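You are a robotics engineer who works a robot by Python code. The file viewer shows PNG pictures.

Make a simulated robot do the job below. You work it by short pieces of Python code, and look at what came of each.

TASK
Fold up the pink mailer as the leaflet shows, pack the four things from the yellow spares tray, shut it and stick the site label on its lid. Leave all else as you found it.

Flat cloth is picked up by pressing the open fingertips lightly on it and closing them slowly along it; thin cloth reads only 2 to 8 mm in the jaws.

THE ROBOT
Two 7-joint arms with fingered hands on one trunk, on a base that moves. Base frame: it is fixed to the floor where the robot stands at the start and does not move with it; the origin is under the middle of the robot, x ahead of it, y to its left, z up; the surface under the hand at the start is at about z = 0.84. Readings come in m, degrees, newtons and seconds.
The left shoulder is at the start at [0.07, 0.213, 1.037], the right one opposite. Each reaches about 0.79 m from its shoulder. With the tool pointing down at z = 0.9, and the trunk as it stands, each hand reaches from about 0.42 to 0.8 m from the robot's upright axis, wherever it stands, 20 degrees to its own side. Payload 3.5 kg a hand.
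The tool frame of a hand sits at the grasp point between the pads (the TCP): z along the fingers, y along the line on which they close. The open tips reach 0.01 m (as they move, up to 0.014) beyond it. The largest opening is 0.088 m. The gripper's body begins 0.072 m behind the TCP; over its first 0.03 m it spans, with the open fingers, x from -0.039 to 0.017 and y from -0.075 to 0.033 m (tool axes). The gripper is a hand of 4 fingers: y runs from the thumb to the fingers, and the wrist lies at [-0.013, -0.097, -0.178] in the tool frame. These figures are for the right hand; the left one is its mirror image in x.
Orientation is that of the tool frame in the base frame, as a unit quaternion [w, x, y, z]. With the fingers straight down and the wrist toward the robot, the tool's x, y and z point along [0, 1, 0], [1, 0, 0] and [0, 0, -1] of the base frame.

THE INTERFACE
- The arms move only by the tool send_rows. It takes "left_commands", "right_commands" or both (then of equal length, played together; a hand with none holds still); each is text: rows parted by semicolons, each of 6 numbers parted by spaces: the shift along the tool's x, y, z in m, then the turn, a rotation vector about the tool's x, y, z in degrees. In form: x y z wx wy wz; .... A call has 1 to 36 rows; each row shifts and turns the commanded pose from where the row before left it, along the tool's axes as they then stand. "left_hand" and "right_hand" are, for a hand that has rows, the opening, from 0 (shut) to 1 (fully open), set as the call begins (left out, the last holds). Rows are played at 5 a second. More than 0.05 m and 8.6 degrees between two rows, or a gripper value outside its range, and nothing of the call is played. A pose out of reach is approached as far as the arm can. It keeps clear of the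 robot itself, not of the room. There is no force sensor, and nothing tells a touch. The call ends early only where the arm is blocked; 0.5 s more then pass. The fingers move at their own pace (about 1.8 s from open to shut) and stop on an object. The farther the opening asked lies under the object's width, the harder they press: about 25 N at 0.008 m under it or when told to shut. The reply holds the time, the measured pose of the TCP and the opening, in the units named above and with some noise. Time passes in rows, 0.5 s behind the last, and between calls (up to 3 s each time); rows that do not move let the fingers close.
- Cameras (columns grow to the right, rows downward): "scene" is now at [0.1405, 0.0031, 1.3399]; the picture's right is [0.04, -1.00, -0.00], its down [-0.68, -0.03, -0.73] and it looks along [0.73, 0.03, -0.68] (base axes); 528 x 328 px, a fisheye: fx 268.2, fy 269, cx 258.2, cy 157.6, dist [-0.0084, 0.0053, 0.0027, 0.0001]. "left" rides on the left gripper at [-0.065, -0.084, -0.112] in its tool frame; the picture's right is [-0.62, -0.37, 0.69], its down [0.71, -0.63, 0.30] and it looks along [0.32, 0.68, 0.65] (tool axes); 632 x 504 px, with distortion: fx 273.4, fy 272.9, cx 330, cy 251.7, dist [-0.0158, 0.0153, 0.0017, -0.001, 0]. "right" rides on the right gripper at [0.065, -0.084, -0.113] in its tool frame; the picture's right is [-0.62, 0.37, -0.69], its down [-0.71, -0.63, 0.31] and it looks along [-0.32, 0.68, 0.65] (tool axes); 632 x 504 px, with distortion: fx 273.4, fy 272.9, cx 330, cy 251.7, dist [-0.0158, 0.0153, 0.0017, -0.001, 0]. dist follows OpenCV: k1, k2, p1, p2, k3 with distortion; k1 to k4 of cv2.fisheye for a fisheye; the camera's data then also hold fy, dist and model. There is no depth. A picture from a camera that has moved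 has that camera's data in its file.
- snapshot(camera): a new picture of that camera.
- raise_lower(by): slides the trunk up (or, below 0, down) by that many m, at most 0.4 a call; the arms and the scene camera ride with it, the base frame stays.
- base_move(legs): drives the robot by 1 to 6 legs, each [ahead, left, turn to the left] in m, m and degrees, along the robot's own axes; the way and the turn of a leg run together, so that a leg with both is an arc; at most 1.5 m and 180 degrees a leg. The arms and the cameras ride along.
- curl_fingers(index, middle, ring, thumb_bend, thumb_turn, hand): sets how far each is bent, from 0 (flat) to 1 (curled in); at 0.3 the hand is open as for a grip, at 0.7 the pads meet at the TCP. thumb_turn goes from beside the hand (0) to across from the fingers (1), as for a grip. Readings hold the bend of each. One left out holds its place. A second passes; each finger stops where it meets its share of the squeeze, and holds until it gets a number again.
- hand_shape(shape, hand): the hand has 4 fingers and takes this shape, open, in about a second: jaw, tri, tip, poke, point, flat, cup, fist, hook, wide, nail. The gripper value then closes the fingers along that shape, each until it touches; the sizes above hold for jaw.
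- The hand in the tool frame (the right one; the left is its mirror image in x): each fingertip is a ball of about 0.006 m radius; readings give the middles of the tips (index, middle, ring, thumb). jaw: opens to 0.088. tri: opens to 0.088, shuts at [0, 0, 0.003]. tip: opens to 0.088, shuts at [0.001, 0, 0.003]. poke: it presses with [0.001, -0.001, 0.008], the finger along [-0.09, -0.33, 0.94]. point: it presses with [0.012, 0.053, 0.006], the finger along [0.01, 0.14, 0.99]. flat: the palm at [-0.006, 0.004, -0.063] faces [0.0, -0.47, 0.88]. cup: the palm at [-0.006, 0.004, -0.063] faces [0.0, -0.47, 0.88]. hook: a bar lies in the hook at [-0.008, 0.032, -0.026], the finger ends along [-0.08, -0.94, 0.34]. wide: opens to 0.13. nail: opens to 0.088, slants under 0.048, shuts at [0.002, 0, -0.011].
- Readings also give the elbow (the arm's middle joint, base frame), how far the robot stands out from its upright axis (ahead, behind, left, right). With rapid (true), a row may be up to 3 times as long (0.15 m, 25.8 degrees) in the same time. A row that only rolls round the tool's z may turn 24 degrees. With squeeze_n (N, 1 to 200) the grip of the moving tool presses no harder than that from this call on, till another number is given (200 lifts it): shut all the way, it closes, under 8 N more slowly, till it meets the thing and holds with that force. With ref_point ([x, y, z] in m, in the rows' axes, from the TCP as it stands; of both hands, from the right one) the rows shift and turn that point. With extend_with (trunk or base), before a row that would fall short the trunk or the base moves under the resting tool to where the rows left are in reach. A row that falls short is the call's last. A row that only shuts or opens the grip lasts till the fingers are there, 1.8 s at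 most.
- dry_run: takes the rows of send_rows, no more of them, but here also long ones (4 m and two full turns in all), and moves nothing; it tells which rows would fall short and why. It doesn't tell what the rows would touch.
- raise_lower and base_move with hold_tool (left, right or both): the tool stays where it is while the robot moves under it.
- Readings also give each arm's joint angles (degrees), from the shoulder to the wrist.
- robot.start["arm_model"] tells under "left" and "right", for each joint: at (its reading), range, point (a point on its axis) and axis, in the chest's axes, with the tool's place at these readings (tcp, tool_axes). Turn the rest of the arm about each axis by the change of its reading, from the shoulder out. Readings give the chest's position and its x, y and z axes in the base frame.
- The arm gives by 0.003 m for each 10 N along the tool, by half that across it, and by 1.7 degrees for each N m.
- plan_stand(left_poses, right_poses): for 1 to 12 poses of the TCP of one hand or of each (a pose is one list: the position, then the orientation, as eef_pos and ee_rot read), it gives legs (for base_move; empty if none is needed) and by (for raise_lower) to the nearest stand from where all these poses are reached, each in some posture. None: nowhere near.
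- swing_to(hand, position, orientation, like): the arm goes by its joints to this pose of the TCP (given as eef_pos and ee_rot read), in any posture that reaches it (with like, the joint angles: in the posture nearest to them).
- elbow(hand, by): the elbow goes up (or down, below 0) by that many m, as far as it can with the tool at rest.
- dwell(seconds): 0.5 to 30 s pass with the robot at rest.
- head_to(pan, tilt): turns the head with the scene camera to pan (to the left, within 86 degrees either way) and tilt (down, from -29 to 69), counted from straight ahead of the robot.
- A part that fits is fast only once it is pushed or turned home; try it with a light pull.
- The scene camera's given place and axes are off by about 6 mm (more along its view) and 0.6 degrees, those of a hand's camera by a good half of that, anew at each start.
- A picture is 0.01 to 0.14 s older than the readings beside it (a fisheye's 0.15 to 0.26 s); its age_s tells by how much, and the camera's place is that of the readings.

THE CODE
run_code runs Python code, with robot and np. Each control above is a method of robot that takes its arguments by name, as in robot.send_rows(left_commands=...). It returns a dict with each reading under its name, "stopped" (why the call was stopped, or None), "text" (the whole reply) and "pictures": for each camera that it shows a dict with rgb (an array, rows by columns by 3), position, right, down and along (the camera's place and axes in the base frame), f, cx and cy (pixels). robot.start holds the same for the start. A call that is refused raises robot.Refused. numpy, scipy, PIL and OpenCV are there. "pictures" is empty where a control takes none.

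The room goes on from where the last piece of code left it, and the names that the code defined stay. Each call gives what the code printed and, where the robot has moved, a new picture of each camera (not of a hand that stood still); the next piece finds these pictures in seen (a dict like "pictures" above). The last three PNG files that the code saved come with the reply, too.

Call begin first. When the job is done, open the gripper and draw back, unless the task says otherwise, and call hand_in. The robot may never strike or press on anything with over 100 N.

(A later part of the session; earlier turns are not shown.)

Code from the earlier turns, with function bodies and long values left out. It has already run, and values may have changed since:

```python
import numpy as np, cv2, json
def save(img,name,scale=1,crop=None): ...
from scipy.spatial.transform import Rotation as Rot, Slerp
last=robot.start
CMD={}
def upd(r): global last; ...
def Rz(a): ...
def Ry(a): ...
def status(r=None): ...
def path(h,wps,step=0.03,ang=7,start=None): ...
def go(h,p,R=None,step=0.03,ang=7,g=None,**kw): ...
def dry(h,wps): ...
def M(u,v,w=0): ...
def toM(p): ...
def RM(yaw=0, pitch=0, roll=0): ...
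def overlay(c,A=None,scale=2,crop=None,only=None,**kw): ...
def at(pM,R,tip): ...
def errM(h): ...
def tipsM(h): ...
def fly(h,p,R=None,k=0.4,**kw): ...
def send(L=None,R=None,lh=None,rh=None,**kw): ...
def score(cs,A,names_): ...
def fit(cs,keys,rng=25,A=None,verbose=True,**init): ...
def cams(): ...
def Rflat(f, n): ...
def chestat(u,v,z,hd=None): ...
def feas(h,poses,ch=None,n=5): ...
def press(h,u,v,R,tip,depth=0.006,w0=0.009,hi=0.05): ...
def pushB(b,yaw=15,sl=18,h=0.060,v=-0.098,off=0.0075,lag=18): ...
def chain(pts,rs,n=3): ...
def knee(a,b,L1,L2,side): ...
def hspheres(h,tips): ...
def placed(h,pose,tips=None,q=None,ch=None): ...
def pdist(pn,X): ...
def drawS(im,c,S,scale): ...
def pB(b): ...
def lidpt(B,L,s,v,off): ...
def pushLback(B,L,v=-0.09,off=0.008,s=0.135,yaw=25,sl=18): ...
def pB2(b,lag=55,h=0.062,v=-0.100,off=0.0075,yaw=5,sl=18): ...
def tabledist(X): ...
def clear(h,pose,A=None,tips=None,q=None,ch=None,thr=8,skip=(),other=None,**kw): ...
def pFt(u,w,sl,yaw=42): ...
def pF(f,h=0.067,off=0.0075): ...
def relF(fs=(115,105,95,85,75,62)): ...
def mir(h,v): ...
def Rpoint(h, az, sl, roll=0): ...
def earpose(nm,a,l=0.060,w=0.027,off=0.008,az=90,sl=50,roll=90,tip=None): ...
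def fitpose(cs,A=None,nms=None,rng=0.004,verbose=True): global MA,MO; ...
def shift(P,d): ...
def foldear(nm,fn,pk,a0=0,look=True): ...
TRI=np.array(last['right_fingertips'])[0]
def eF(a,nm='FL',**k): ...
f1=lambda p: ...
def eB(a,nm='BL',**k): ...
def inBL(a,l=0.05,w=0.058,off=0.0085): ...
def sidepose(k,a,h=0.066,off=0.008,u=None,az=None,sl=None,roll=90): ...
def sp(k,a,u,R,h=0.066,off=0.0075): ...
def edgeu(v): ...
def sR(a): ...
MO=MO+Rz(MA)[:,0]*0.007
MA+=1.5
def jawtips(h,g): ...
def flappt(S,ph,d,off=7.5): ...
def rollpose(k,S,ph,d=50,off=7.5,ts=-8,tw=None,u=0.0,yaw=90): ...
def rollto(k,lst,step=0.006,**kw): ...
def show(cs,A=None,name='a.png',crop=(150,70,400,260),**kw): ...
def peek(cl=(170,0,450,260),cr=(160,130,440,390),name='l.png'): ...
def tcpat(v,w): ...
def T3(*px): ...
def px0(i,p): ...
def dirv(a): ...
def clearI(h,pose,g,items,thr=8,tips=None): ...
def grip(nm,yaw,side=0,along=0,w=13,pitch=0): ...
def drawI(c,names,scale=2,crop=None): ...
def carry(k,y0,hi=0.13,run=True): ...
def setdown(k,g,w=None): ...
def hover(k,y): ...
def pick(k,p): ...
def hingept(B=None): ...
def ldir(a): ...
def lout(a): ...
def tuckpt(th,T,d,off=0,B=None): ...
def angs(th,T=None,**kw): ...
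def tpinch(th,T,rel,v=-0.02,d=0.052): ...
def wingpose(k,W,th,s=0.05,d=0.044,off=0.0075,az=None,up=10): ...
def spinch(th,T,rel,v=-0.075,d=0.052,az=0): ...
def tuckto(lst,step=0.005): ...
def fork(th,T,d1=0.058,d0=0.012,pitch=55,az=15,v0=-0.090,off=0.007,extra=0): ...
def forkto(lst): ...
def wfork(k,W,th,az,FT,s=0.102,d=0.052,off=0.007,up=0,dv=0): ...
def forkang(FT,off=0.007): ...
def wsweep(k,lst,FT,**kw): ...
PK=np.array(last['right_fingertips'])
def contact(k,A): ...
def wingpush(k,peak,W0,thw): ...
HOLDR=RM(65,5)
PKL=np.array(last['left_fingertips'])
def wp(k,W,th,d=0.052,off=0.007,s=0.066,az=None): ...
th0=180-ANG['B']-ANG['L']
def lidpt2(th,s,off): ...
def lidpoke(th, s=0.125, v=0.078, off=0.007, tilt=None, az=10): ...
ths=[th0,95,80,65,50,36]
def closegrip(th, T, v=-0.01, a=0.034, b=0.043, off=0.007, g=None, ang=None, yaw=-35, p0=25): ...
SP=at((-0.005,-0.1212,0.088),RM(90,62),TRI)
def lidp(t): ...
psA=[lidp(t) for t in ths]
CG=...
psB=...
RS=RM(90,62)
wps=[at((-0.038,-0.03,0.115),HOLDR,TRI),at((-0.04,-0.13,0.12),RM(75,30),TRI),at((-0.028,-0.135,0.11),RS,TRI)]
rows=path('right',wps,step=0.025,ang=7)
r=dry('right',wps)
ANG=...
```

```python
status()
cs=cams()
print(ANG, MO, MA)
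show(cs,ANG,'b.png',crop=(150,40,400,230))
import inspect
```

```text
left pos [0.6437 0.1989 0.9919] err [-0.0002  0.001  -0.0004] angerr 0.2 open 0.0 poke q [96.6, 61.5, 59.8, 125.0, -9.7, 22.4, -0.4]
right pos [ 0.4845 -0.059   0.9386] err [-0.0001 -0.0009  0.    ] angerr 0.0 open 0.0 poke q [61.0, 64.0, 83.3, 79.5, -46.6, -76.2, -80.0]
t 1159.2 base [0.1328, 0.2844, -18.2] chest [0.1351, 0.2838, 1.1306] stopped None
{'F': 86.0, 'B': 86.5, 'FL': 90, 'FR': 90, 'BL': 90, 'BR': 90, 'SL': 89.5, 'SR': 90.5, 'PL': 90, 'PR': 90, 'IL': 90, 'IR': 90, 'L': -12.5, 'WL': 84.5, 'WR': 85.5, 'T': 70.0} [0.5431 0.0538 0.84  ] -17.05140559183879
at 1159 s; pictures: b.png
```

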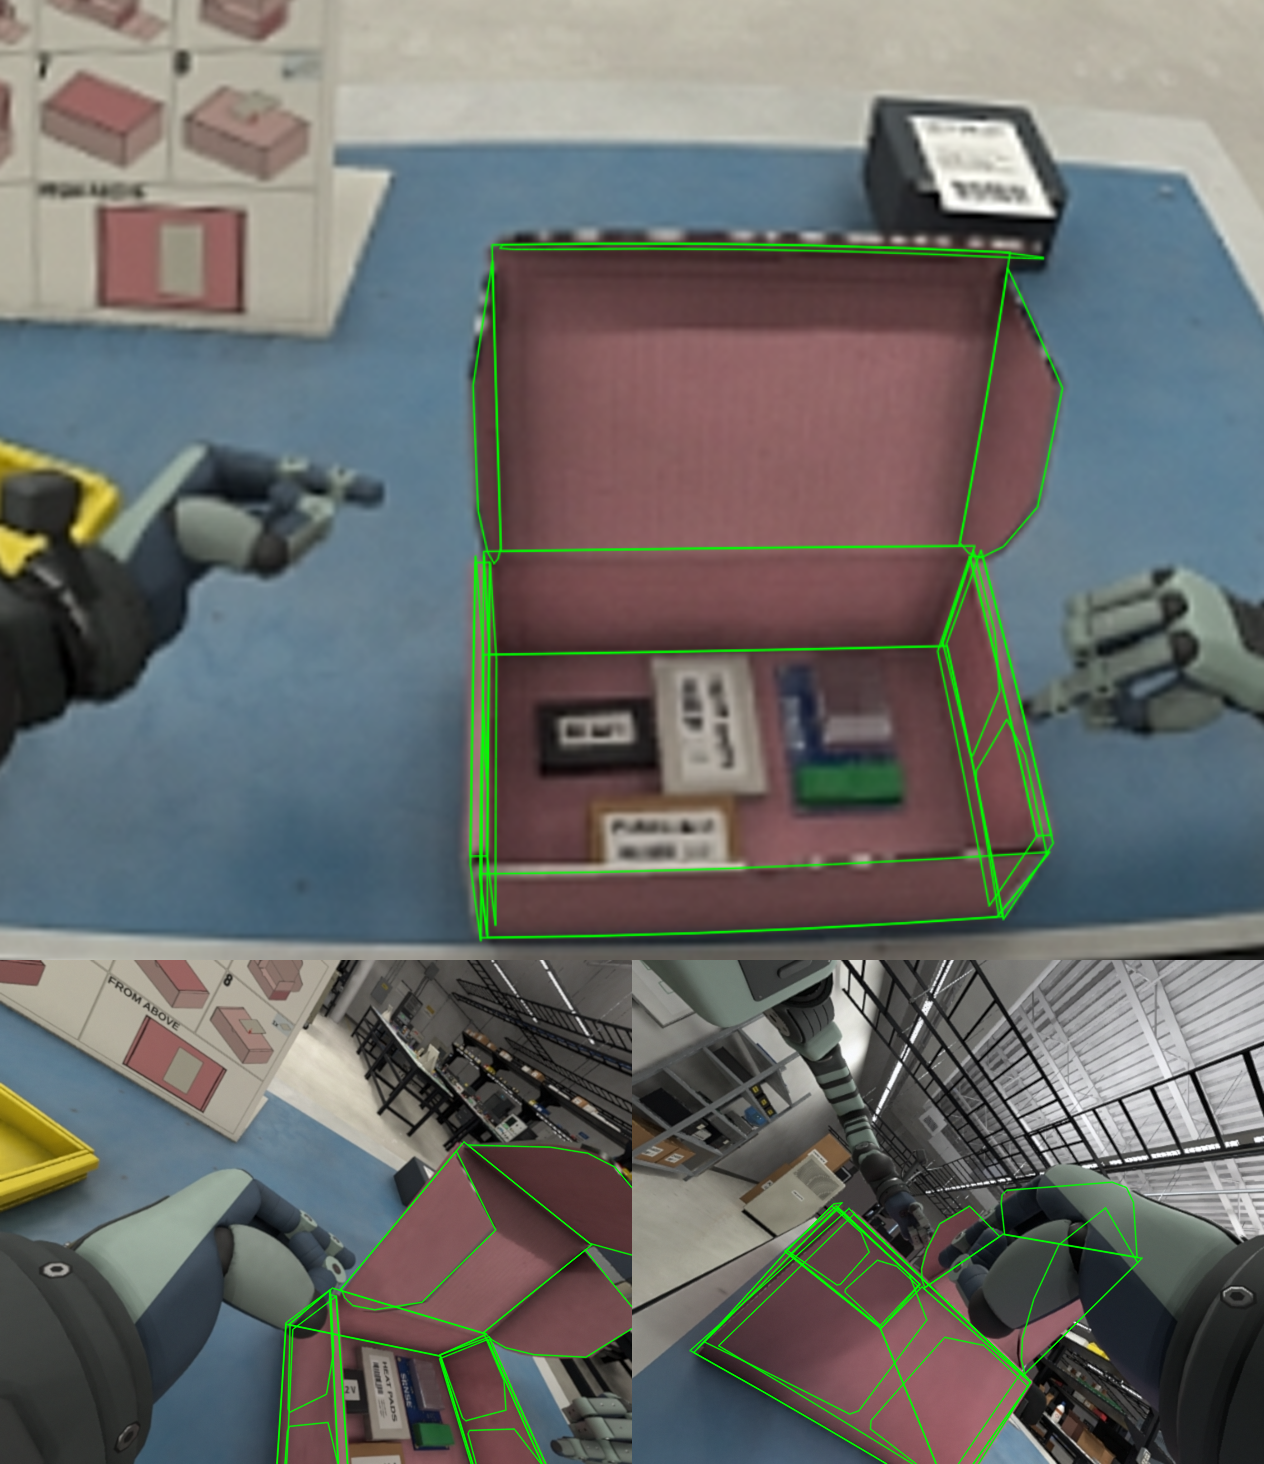

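```python
go('right',*at((-0.0254,-0.1218,0.089),RS,PK[0]),step=0.004);print(errM('right'),tipsM('right')[0])
for w in (0.086,0.084,0.082):
    go('right',*at((-0.0254,-0.1218,w),RS,PK[0]),step=0.003);print(w,errM('right'),tipsM('right')[0])
print(tipsM('left')[0])
p0=shift(lidp(112),(0.012,0.06,0));p1=shift(lidp(112),(0.012,0,0))
for p in (p0,p1): print(toM(p[0]),clear('left',p,ANG))
for th in (106,95,85,75,65,55,45,35): print(th,clear('left',lidp(th),ANG,**angs(th)))
print(dry('left',[p0,p1]+[lidp(t) for t in (106,95,85,75,65,55,45,35)]))
```

```text
[0.3 0.2 0.2] [ -25.6 -122.7   88.9]
0.086 [ 0.3 -0.3  0.5] [ -24.8 -122.2   86.8]
0.084 [ 1.2 -0.1  0.8] [ -24.3 -121.5   86.4]
0.082 [-0.9 -0.3  0.5] [ -25.9 -119.8   84.7]
[ 55.5 165.7 153.2]
[0.1489 0.1582 0.1909] 
[0.1489 0.0982 0.1909] 
106 index/L:0 thumb/WL:2 thumb/L:4
95 index/L:0 thumb/WL:3 thumb/L:4
85 index/L:0 thumb/L:4 thumb/WL:4
75 index/L:0 thumb/L:5 thumb/WL:5
65 index/L:0 thumb/L:6 thumb/WL:6
55 index/L:0 thumb/L:7 thumb/WL:7
45 index/L:0
35 index/L:0
every row is in reach
{'stopped': None, 'text': 'every row is in reach\nleft fingertips at the last pose, as now bent (base frame): [[0.556, 0.15, 0.996], [0.584, 0.176, 1.019], [0.598, 0.18, 1.015], [0.57, 0.174, 1.021]]', 'every row is in reach': '', 'left fingertips at the last pose, as now bent (base frame)': [[0.556, 0.15, 0.996], [0.584, 0.176, 1.019], [0.598, 0.18, 1.015], [0.57, 0.174, 1.021]], 'pictures': {}}
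at 1162 s; pictures: scene, right
```

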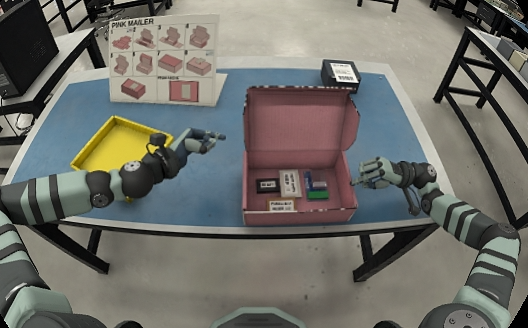

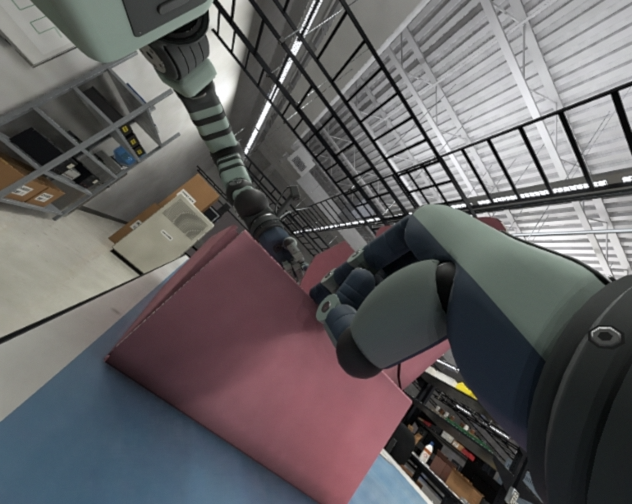

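```python
go('right',*at((-0.0254,-0.1235,0.080),RS,PK[0]),step=0.002);print(errM('right'),tipsM('right')[0])
fly('left',*p0);fly('left',*p1)
send(L=path('left',[lidp(t) for t in np.arange(108,84,-4)],0.008,4));print(errM('left'),tipsM('left')[0],errM('right'),tipsM('right')[0])
cs=cams();A=dict(ANG,**angs(88));show(cs,A,'b.png',crop=(150,40,400,230))
```

```text
[1.4 0.7 3.3] [ -23.7 -121.6   85.7]
[ 1.   1.7 -1.2] [ 88.2  96.7 203.1] [ 1.  -2.5  2. ] [ -24.5 -127.5   81.8]
at 1170 s; pictures: scene, right, left, b.png
```

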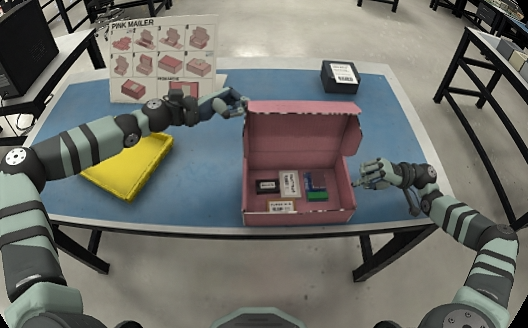

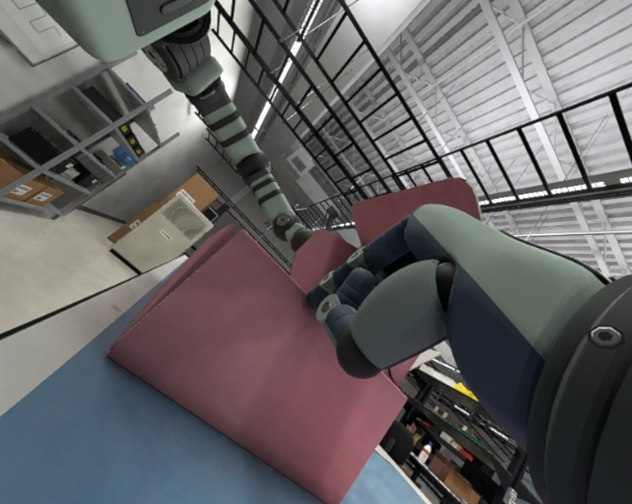

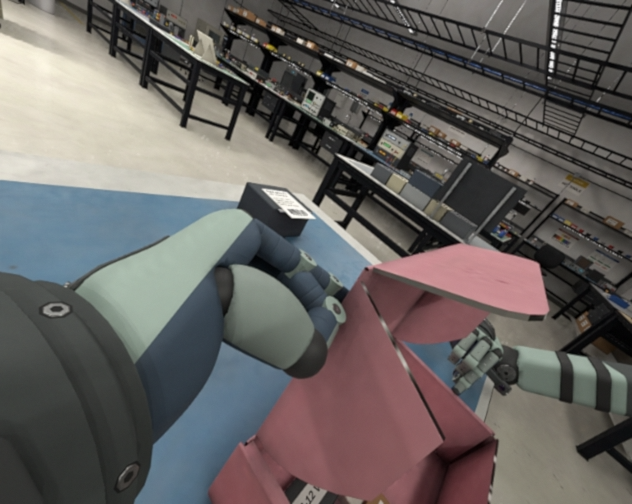

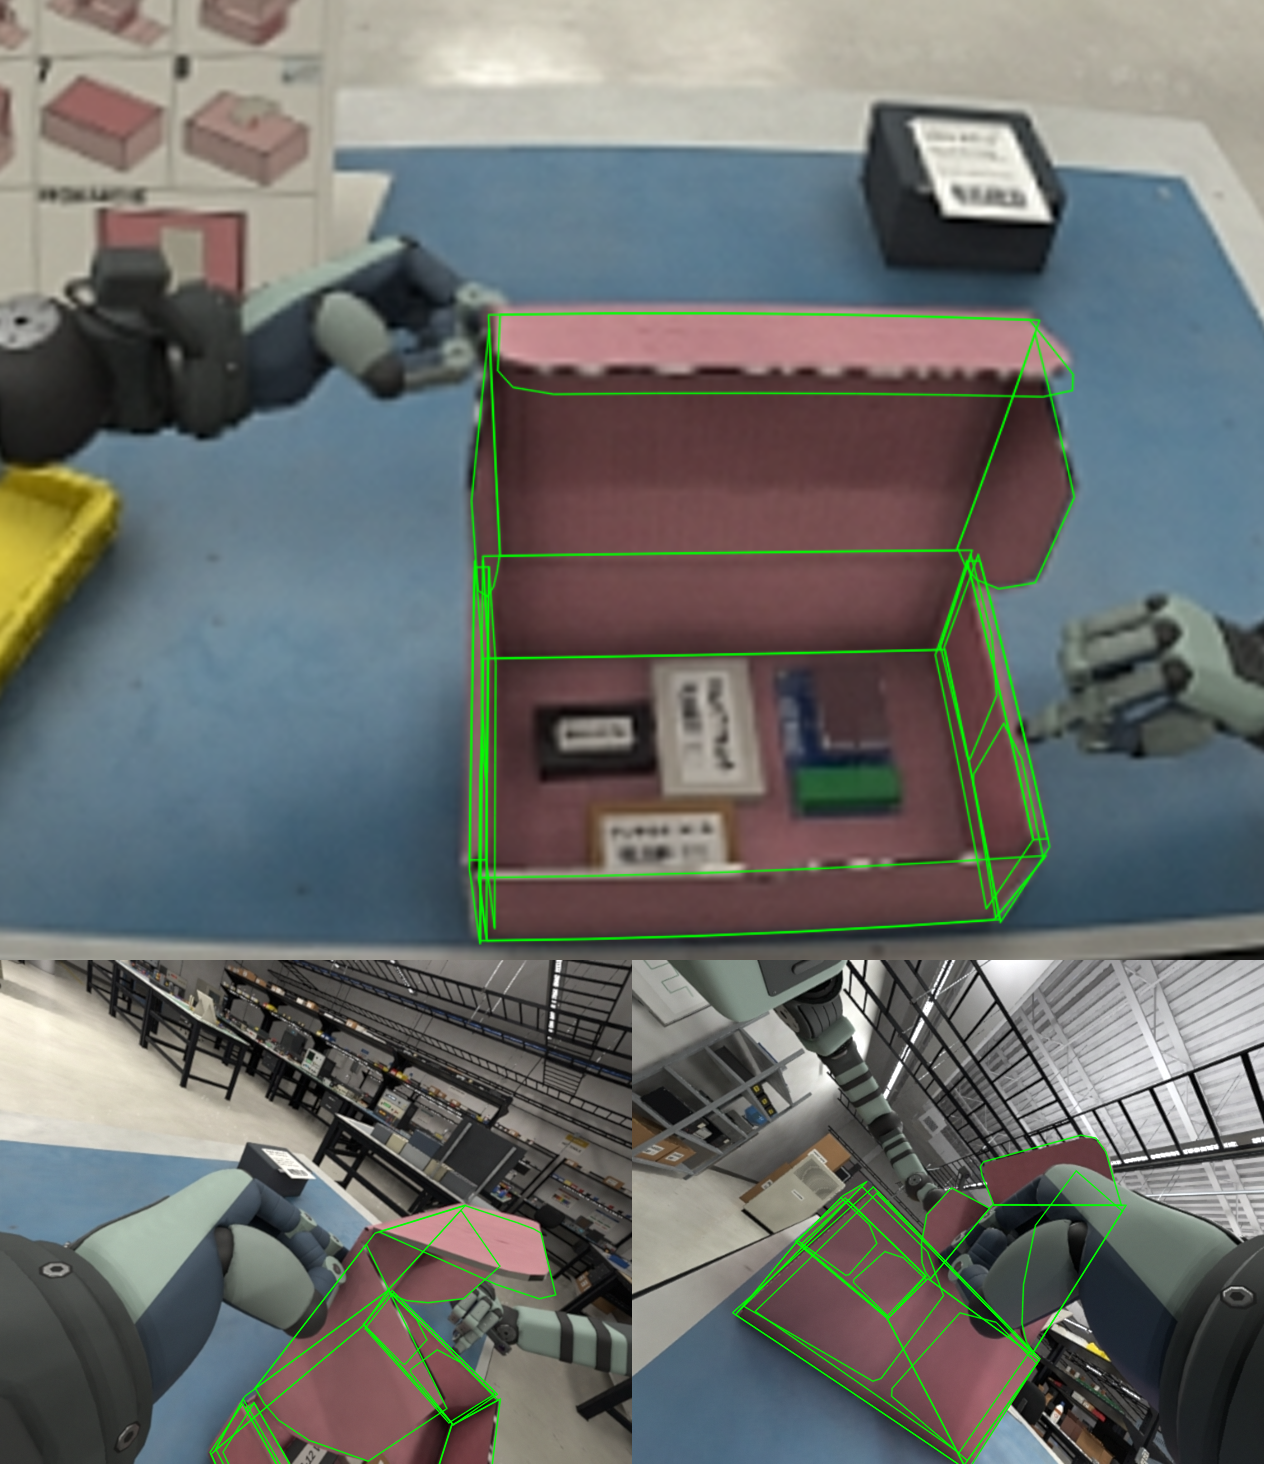

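```python
send(L=path('left',[lidp(t) for t in np.arange(92,105,4)],0.008,4))
go('right',*at((-0.0254,-0.1235,0.094),RS,PK[0]),step=0.004);print(errM('right'),tipsM('right')[0])
go('right',*at((-0.0254,-0.1195,0.092),RS,PK[0]),step=0.004);print(errM('right'),tipsM('right')[0])
for w in (0.086,0.083,0.081):
    go('right',*at((-0.0254,-0.1195,w),RS,PK[0]),step=0.003);print(w,errM('right'),tipsM('right')[0])
upd(robot.dwell(seconds=2));print(errM('right'),tipsM('right')[0])
cs=cams();print(fitpose(cs,A=dict(ANG,**angs(104)),rng=0.004,nms=['F','B','SL','SR','IR','IL','base','PL','PR']));print(MO,MA)
```

```text
[-0.3  0.2  0. ] [ -25.4 -125.6   92.9]
[0.7 1.2 1.7] [ -25.3 -121.    91.4]
0.086 [1.4 0.5 1.4] [ -25.7 -121.    84.8]
0.083 [-0.3  0.4  0.9] [ -25.6 -119.8   84.2]
0.081 [-0.5  0.1  2.7] [ -24.5 -118.4   85.5]
[0.7 0.4 4.1] [ -24.6 -119.2   84.5]
pose d [-0.3  2.3] -0.21
None
[0.5435 0.0562 0.84  ] -17.263612182627984
at 1179 s; pictures: scene, right, left
```

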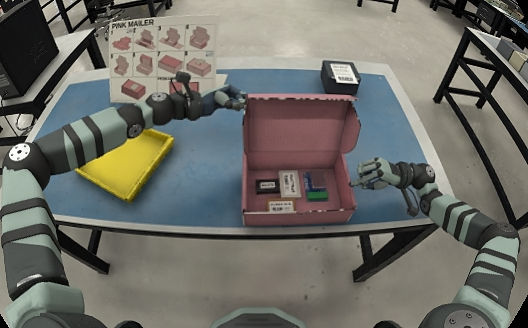

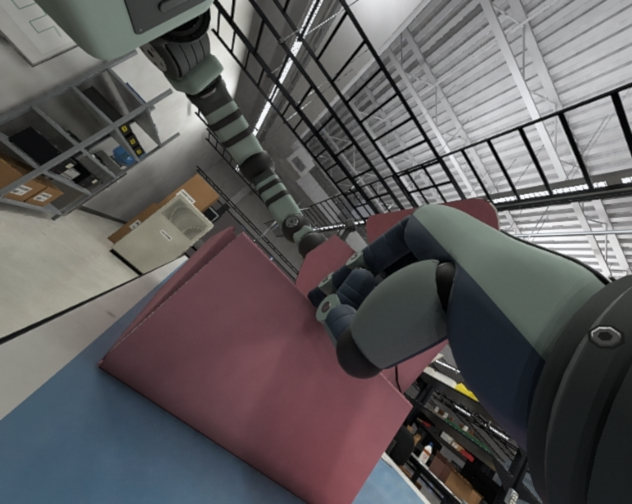

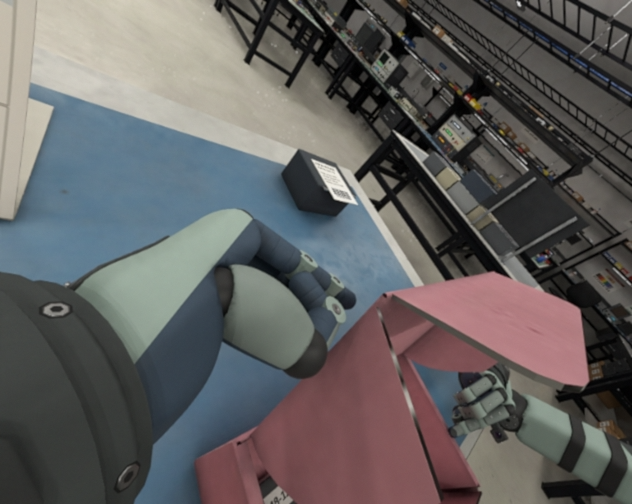

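```python
send(L=path('left',[lidp(t) for t in np.arange(100,71,-4)],0.006,3));print(errM('left'),tipsM('left')[0],errM('right'),tipsM('right')[0])
cs=cams();A=dict(ANG,**angs(73));show(cs,A,'b.png',crop=(150,40,400,230))
```

```text
[0.3 2.  0.1] [ 51.6  98.3 199.8] [-0.9  0.4  1.8] [ -24.9 -120.7   84.6]
at 1182 s; pictures: scene, left, b.png
```

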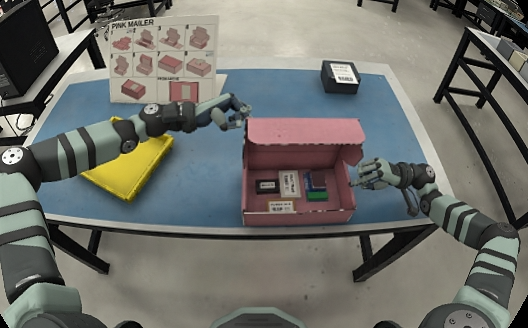

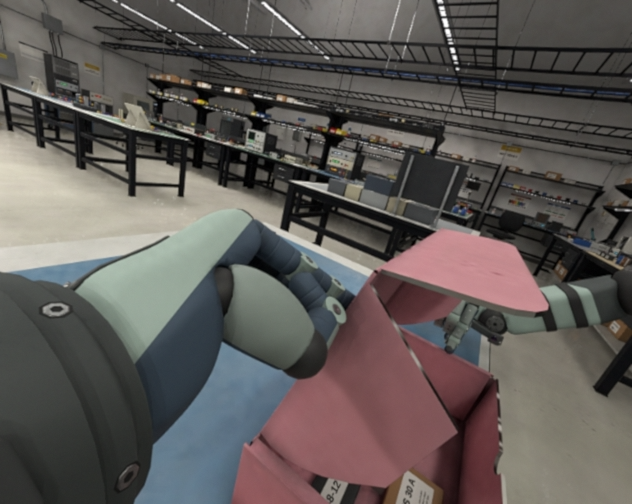

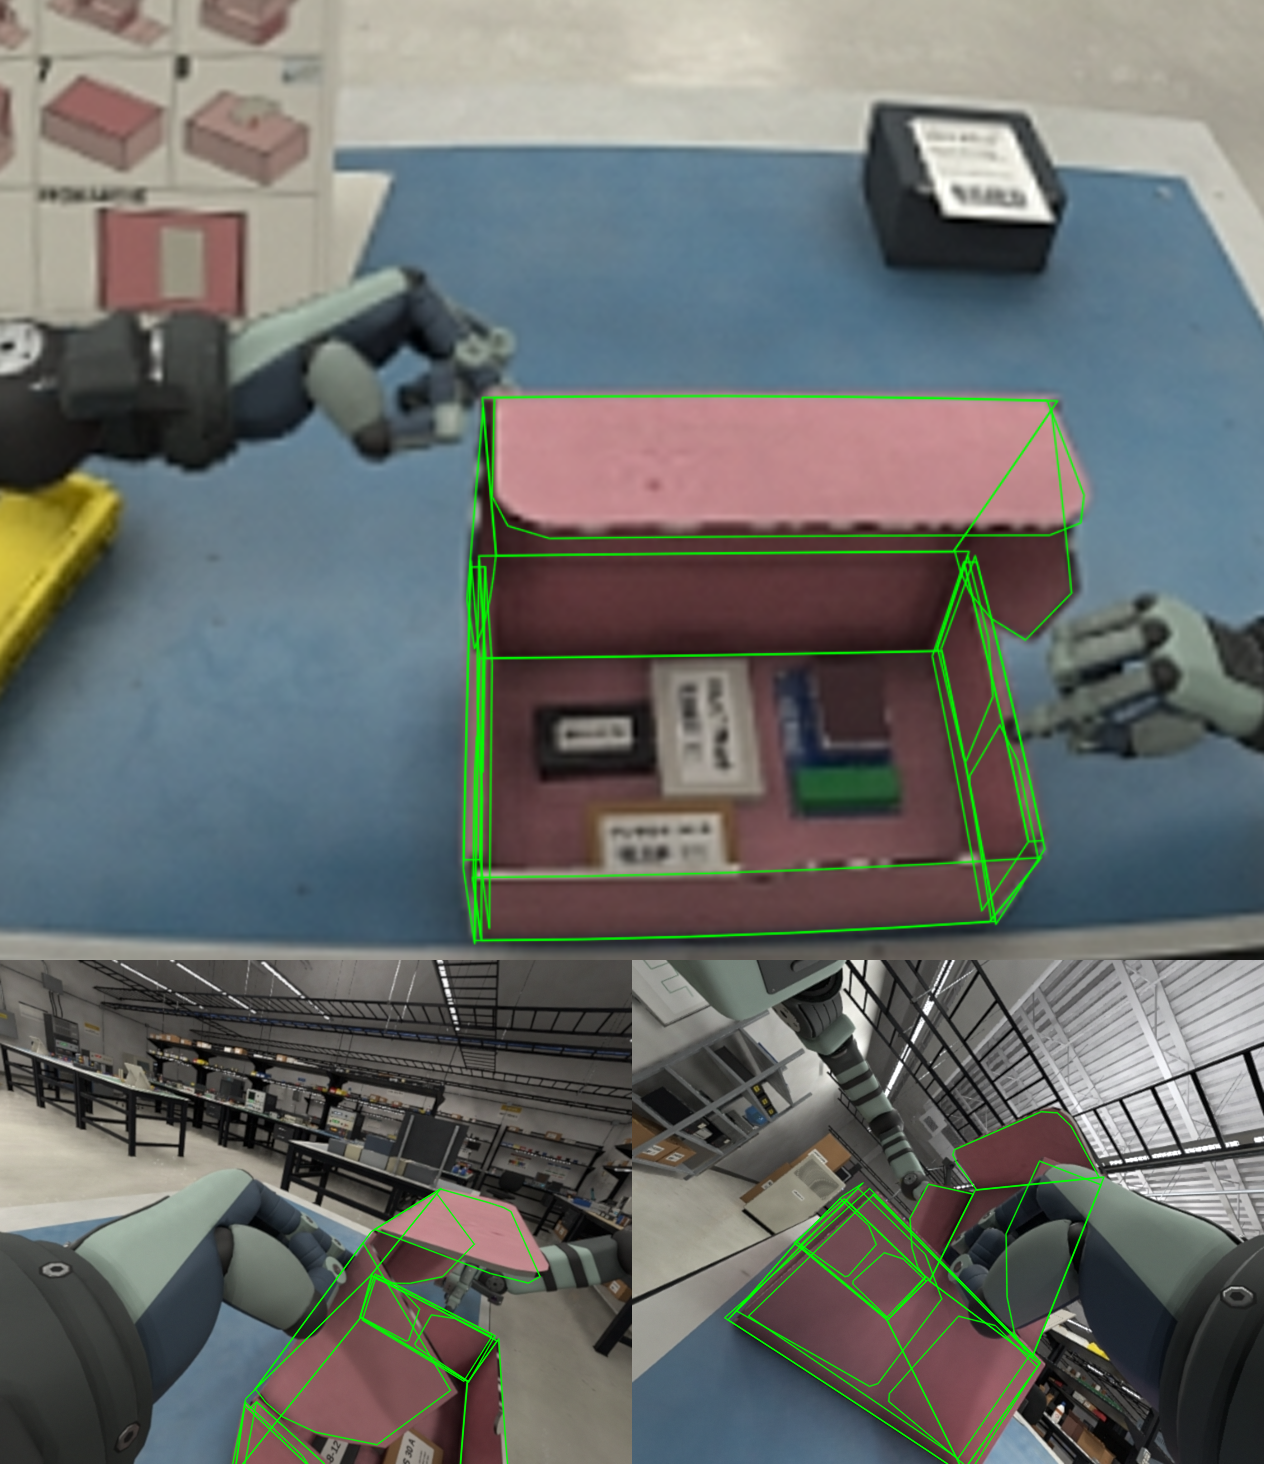

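```python
for tt in ([69,66,63],[60,57,54]):
    send(L=path('left',[lidp(t) for t in tt],0.005,3));print(tt[-1],errM('left'),tipsM('left')[0],errM('right'),tipsM('right')[0])
cs=cams();A=dict(ANG,**angs(55,WL=88,WR=88));show(cs,A,'b.png',crop=(150,40,400,230))
```

```text
63 [-0.4  1.2 -0.1] [ 34.3  95.2 194.5] [-0.7  0.7  1.7] [ -24.7 -120.4   84.5]
54 [1.6 2.3 0.2] [ 18.7  96.3 185.6] [0.  2.7 2.3] [ -24.  -118.4   85.1]
at 1186 s; pictures: scene, left, b.png
```

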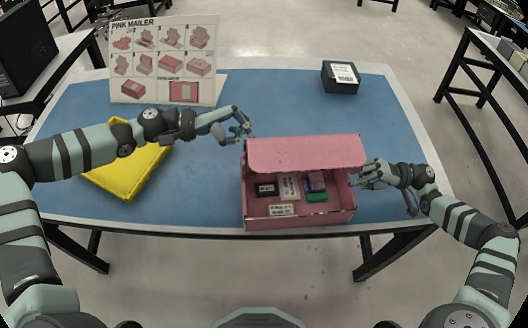

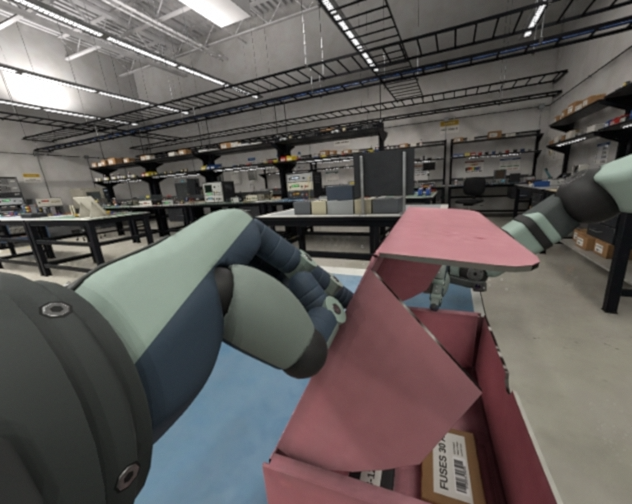

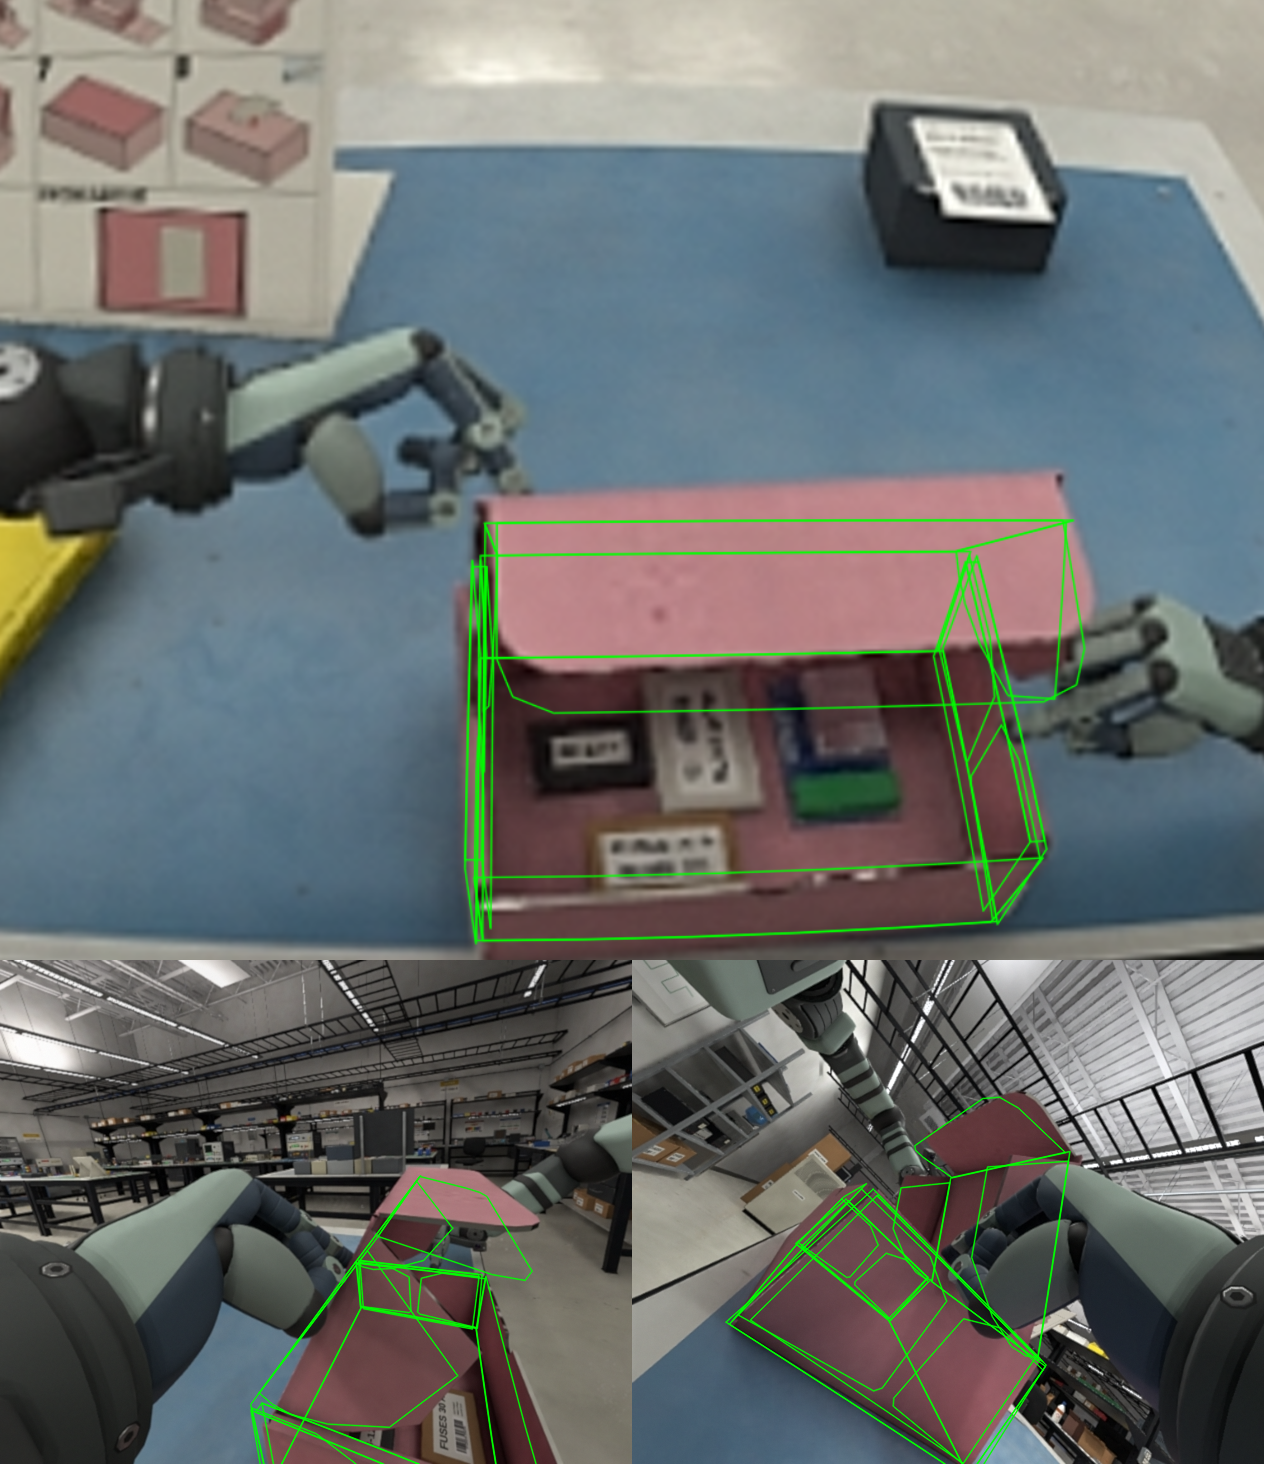

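```python
save(cs[2]['rgb'],'r.png',scale=2);save(cs[1]['rgb'],'l.png',scale=3,crop=(230,180,600,504))
```

```text
at 1186 s; pictures: r.png, l.png
```

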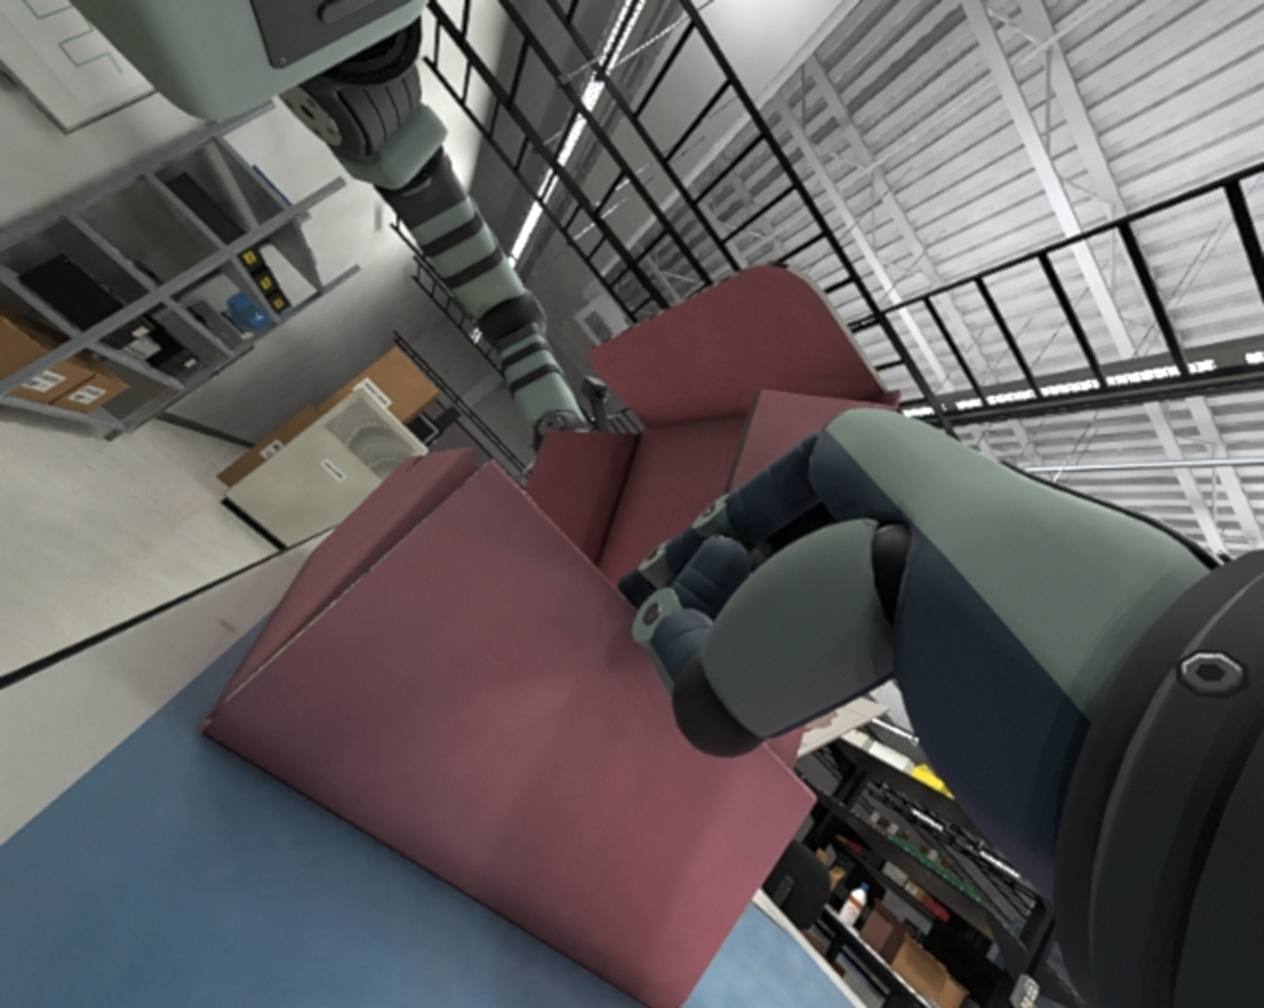

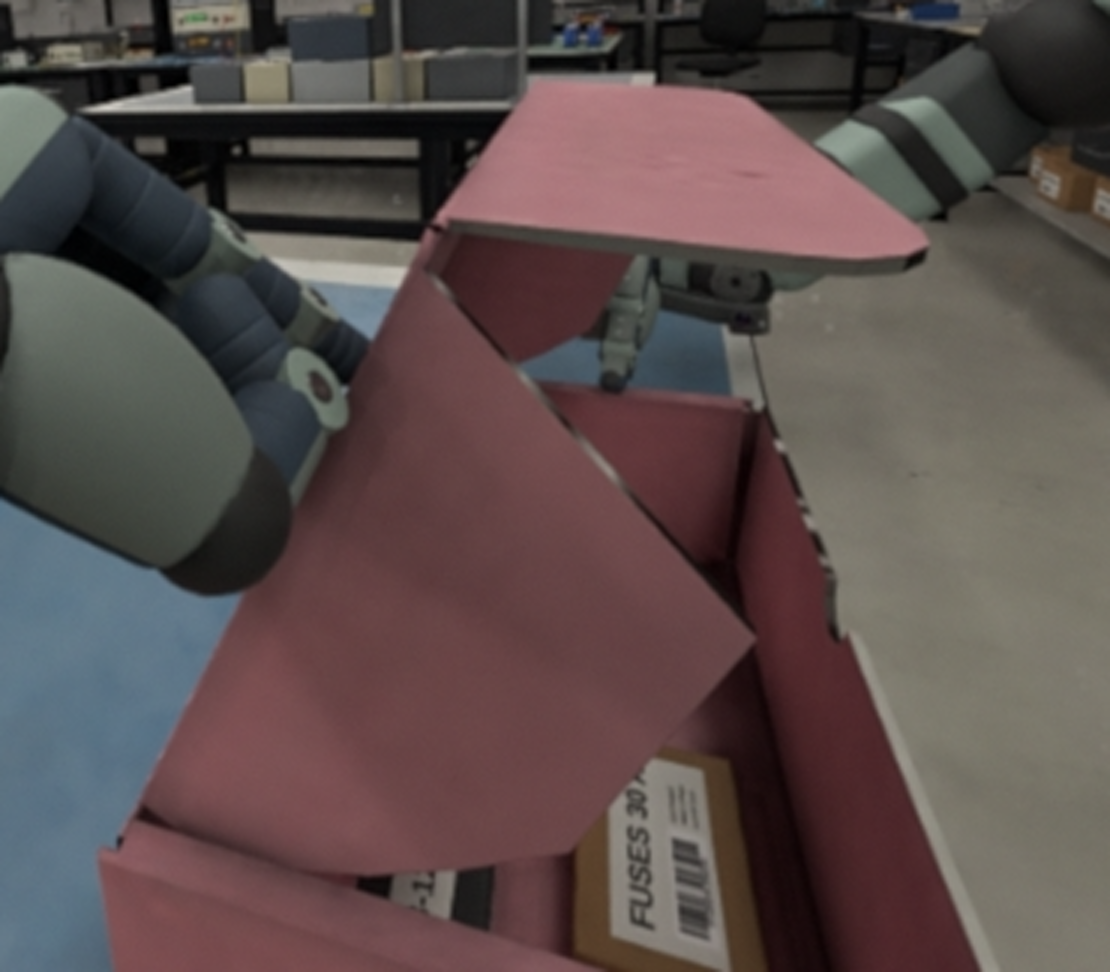

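```python
MO0,MA0=MO.copy(),MA
piv=M(-0.0245,-0.12,0)
best=[]
BODY=['F','B','SL','SR','IR','IL','base','PL','PR']
for da in np.arange(0,7,0.5):
    MA=MA0+da;MO=piv+Rz(da)@(MO0-piv);best.append((score(cs,A,BODY),da))
print(np.round(best,2).T)
da=max(best)[1];MA=MA0+da;MO=piv+Rz(da)@(MO0-piv)
fitpose(cs,A=A,nms=BODY,rng=0.003)
A=fit(cs,['L','T','WL','WR'],rng=10,A=A,L=30,T=70)
print(MO,MA,180-A['B']-A['L'],edgeu(0.12),edgeu(-0.12),tipsM('left')[0],tipsM('right')[0])
show(cs,A,'b.png',crop=(150,40,400,250))
```

```text
[[399.54 412.97 438.13 473.78 516.17 563.   652.61 637.5  534.77 483.54 422.58 396.12 327.53 290.28]
 [  0.     0.5    1.     1.5    2.     2.5    3.     3.5    4.     4.5    5.     5.5    6.     6.5 ]]
pose d [0.2 1.5] -0.24
{'L': 32.0, 'T': 62.0, 'WL': 84.0, 'WR': 85.0}
[0.5384 0.0605 0.84  ] -14.502344597265827 61.5 -0.09135272767090881 -0.10623213197685621 [ 29.4  92.3 185.6] [ -23.6 -120.    85.1]
at 1186 s; pictures: b.png
```

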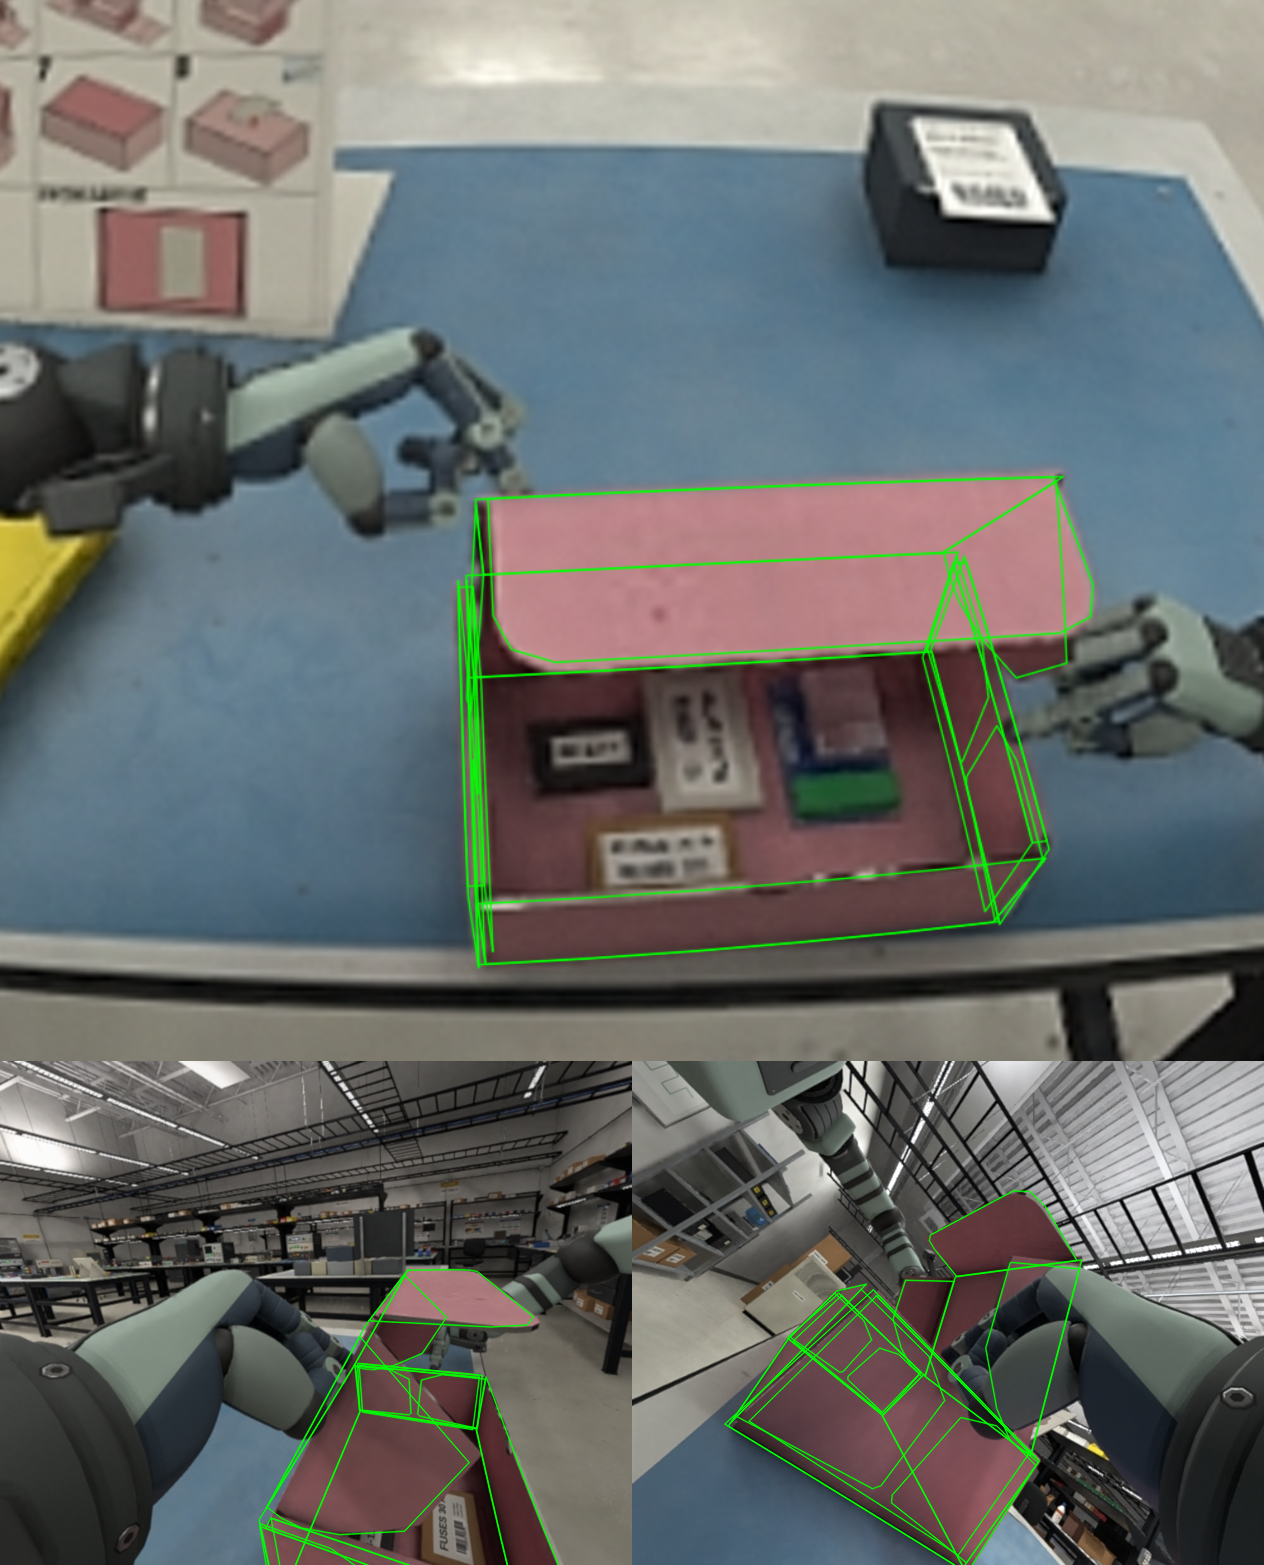

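```python
ANG.update(T=64.0)
def lidp2(t,s,v=0.092): return lidpoke(t,s=s,v=v,tilt=np.interp(t,[0,40,62],[55,45,38.4]))
x=tipsM('left')[0]/1000;d=x[[0,2]]-hingept();print('s',d@ldir(61.5),'off',d@lout(61.5))
seq=[lidp2(t,s) for t,s in [(60,0.116),(57,0.113),(54,0.110),(51,0.107),(48,0.104)]]
print(toM(CMD['left'][0]),[toM(p[0]).round(4) for p in seq],np.degrees(Rot.from_matrix(CMD['left'][1].T@seq[0][1]).magnitude()))
send(L=path('left',seq,0.004,2.5));print(errM('left'),tipsM('left')[0],errM('right'),tipsM('right')[0])
cs=cams();A=dict(ANG,**angs(49,WL=88,WR=88));fitpose(cs,A=A,nms=BODY,rng=0.004);A=fit(cs,['L','T','WL','WR'],rng=8,A=A);print(180-A['B']-A['L']);show(cs,A,'b.png',crop=(150,40,400,250))
```

```text
s 0.11930955344974317 off 0.0029218963655704205
[0.0287 0.0938 0.1841] [array([0.0339, 0.0937, 0.1826]), array([0.0302, 0.0937, 0.1773]), array([0.0269, 0.0937, 0.172 ]), array([0.024 , 0.0937, 0.1666]), array([0.0216, 0.0936, 0.1611])] 6.418493370902734
[-0.8  1.9  0.9] [ 17.8  95.  161.1] [0.1 2.4 2.5] [ -23.7 -120.4   85.3]
pose d [-0.3 -0. ] 0.64
{'L': 43.0, 'T': 64.0, 'WL': 85.0, 'WR': 93.0}
50.5
at 1188 s; pictures: scene, left, b.png
```

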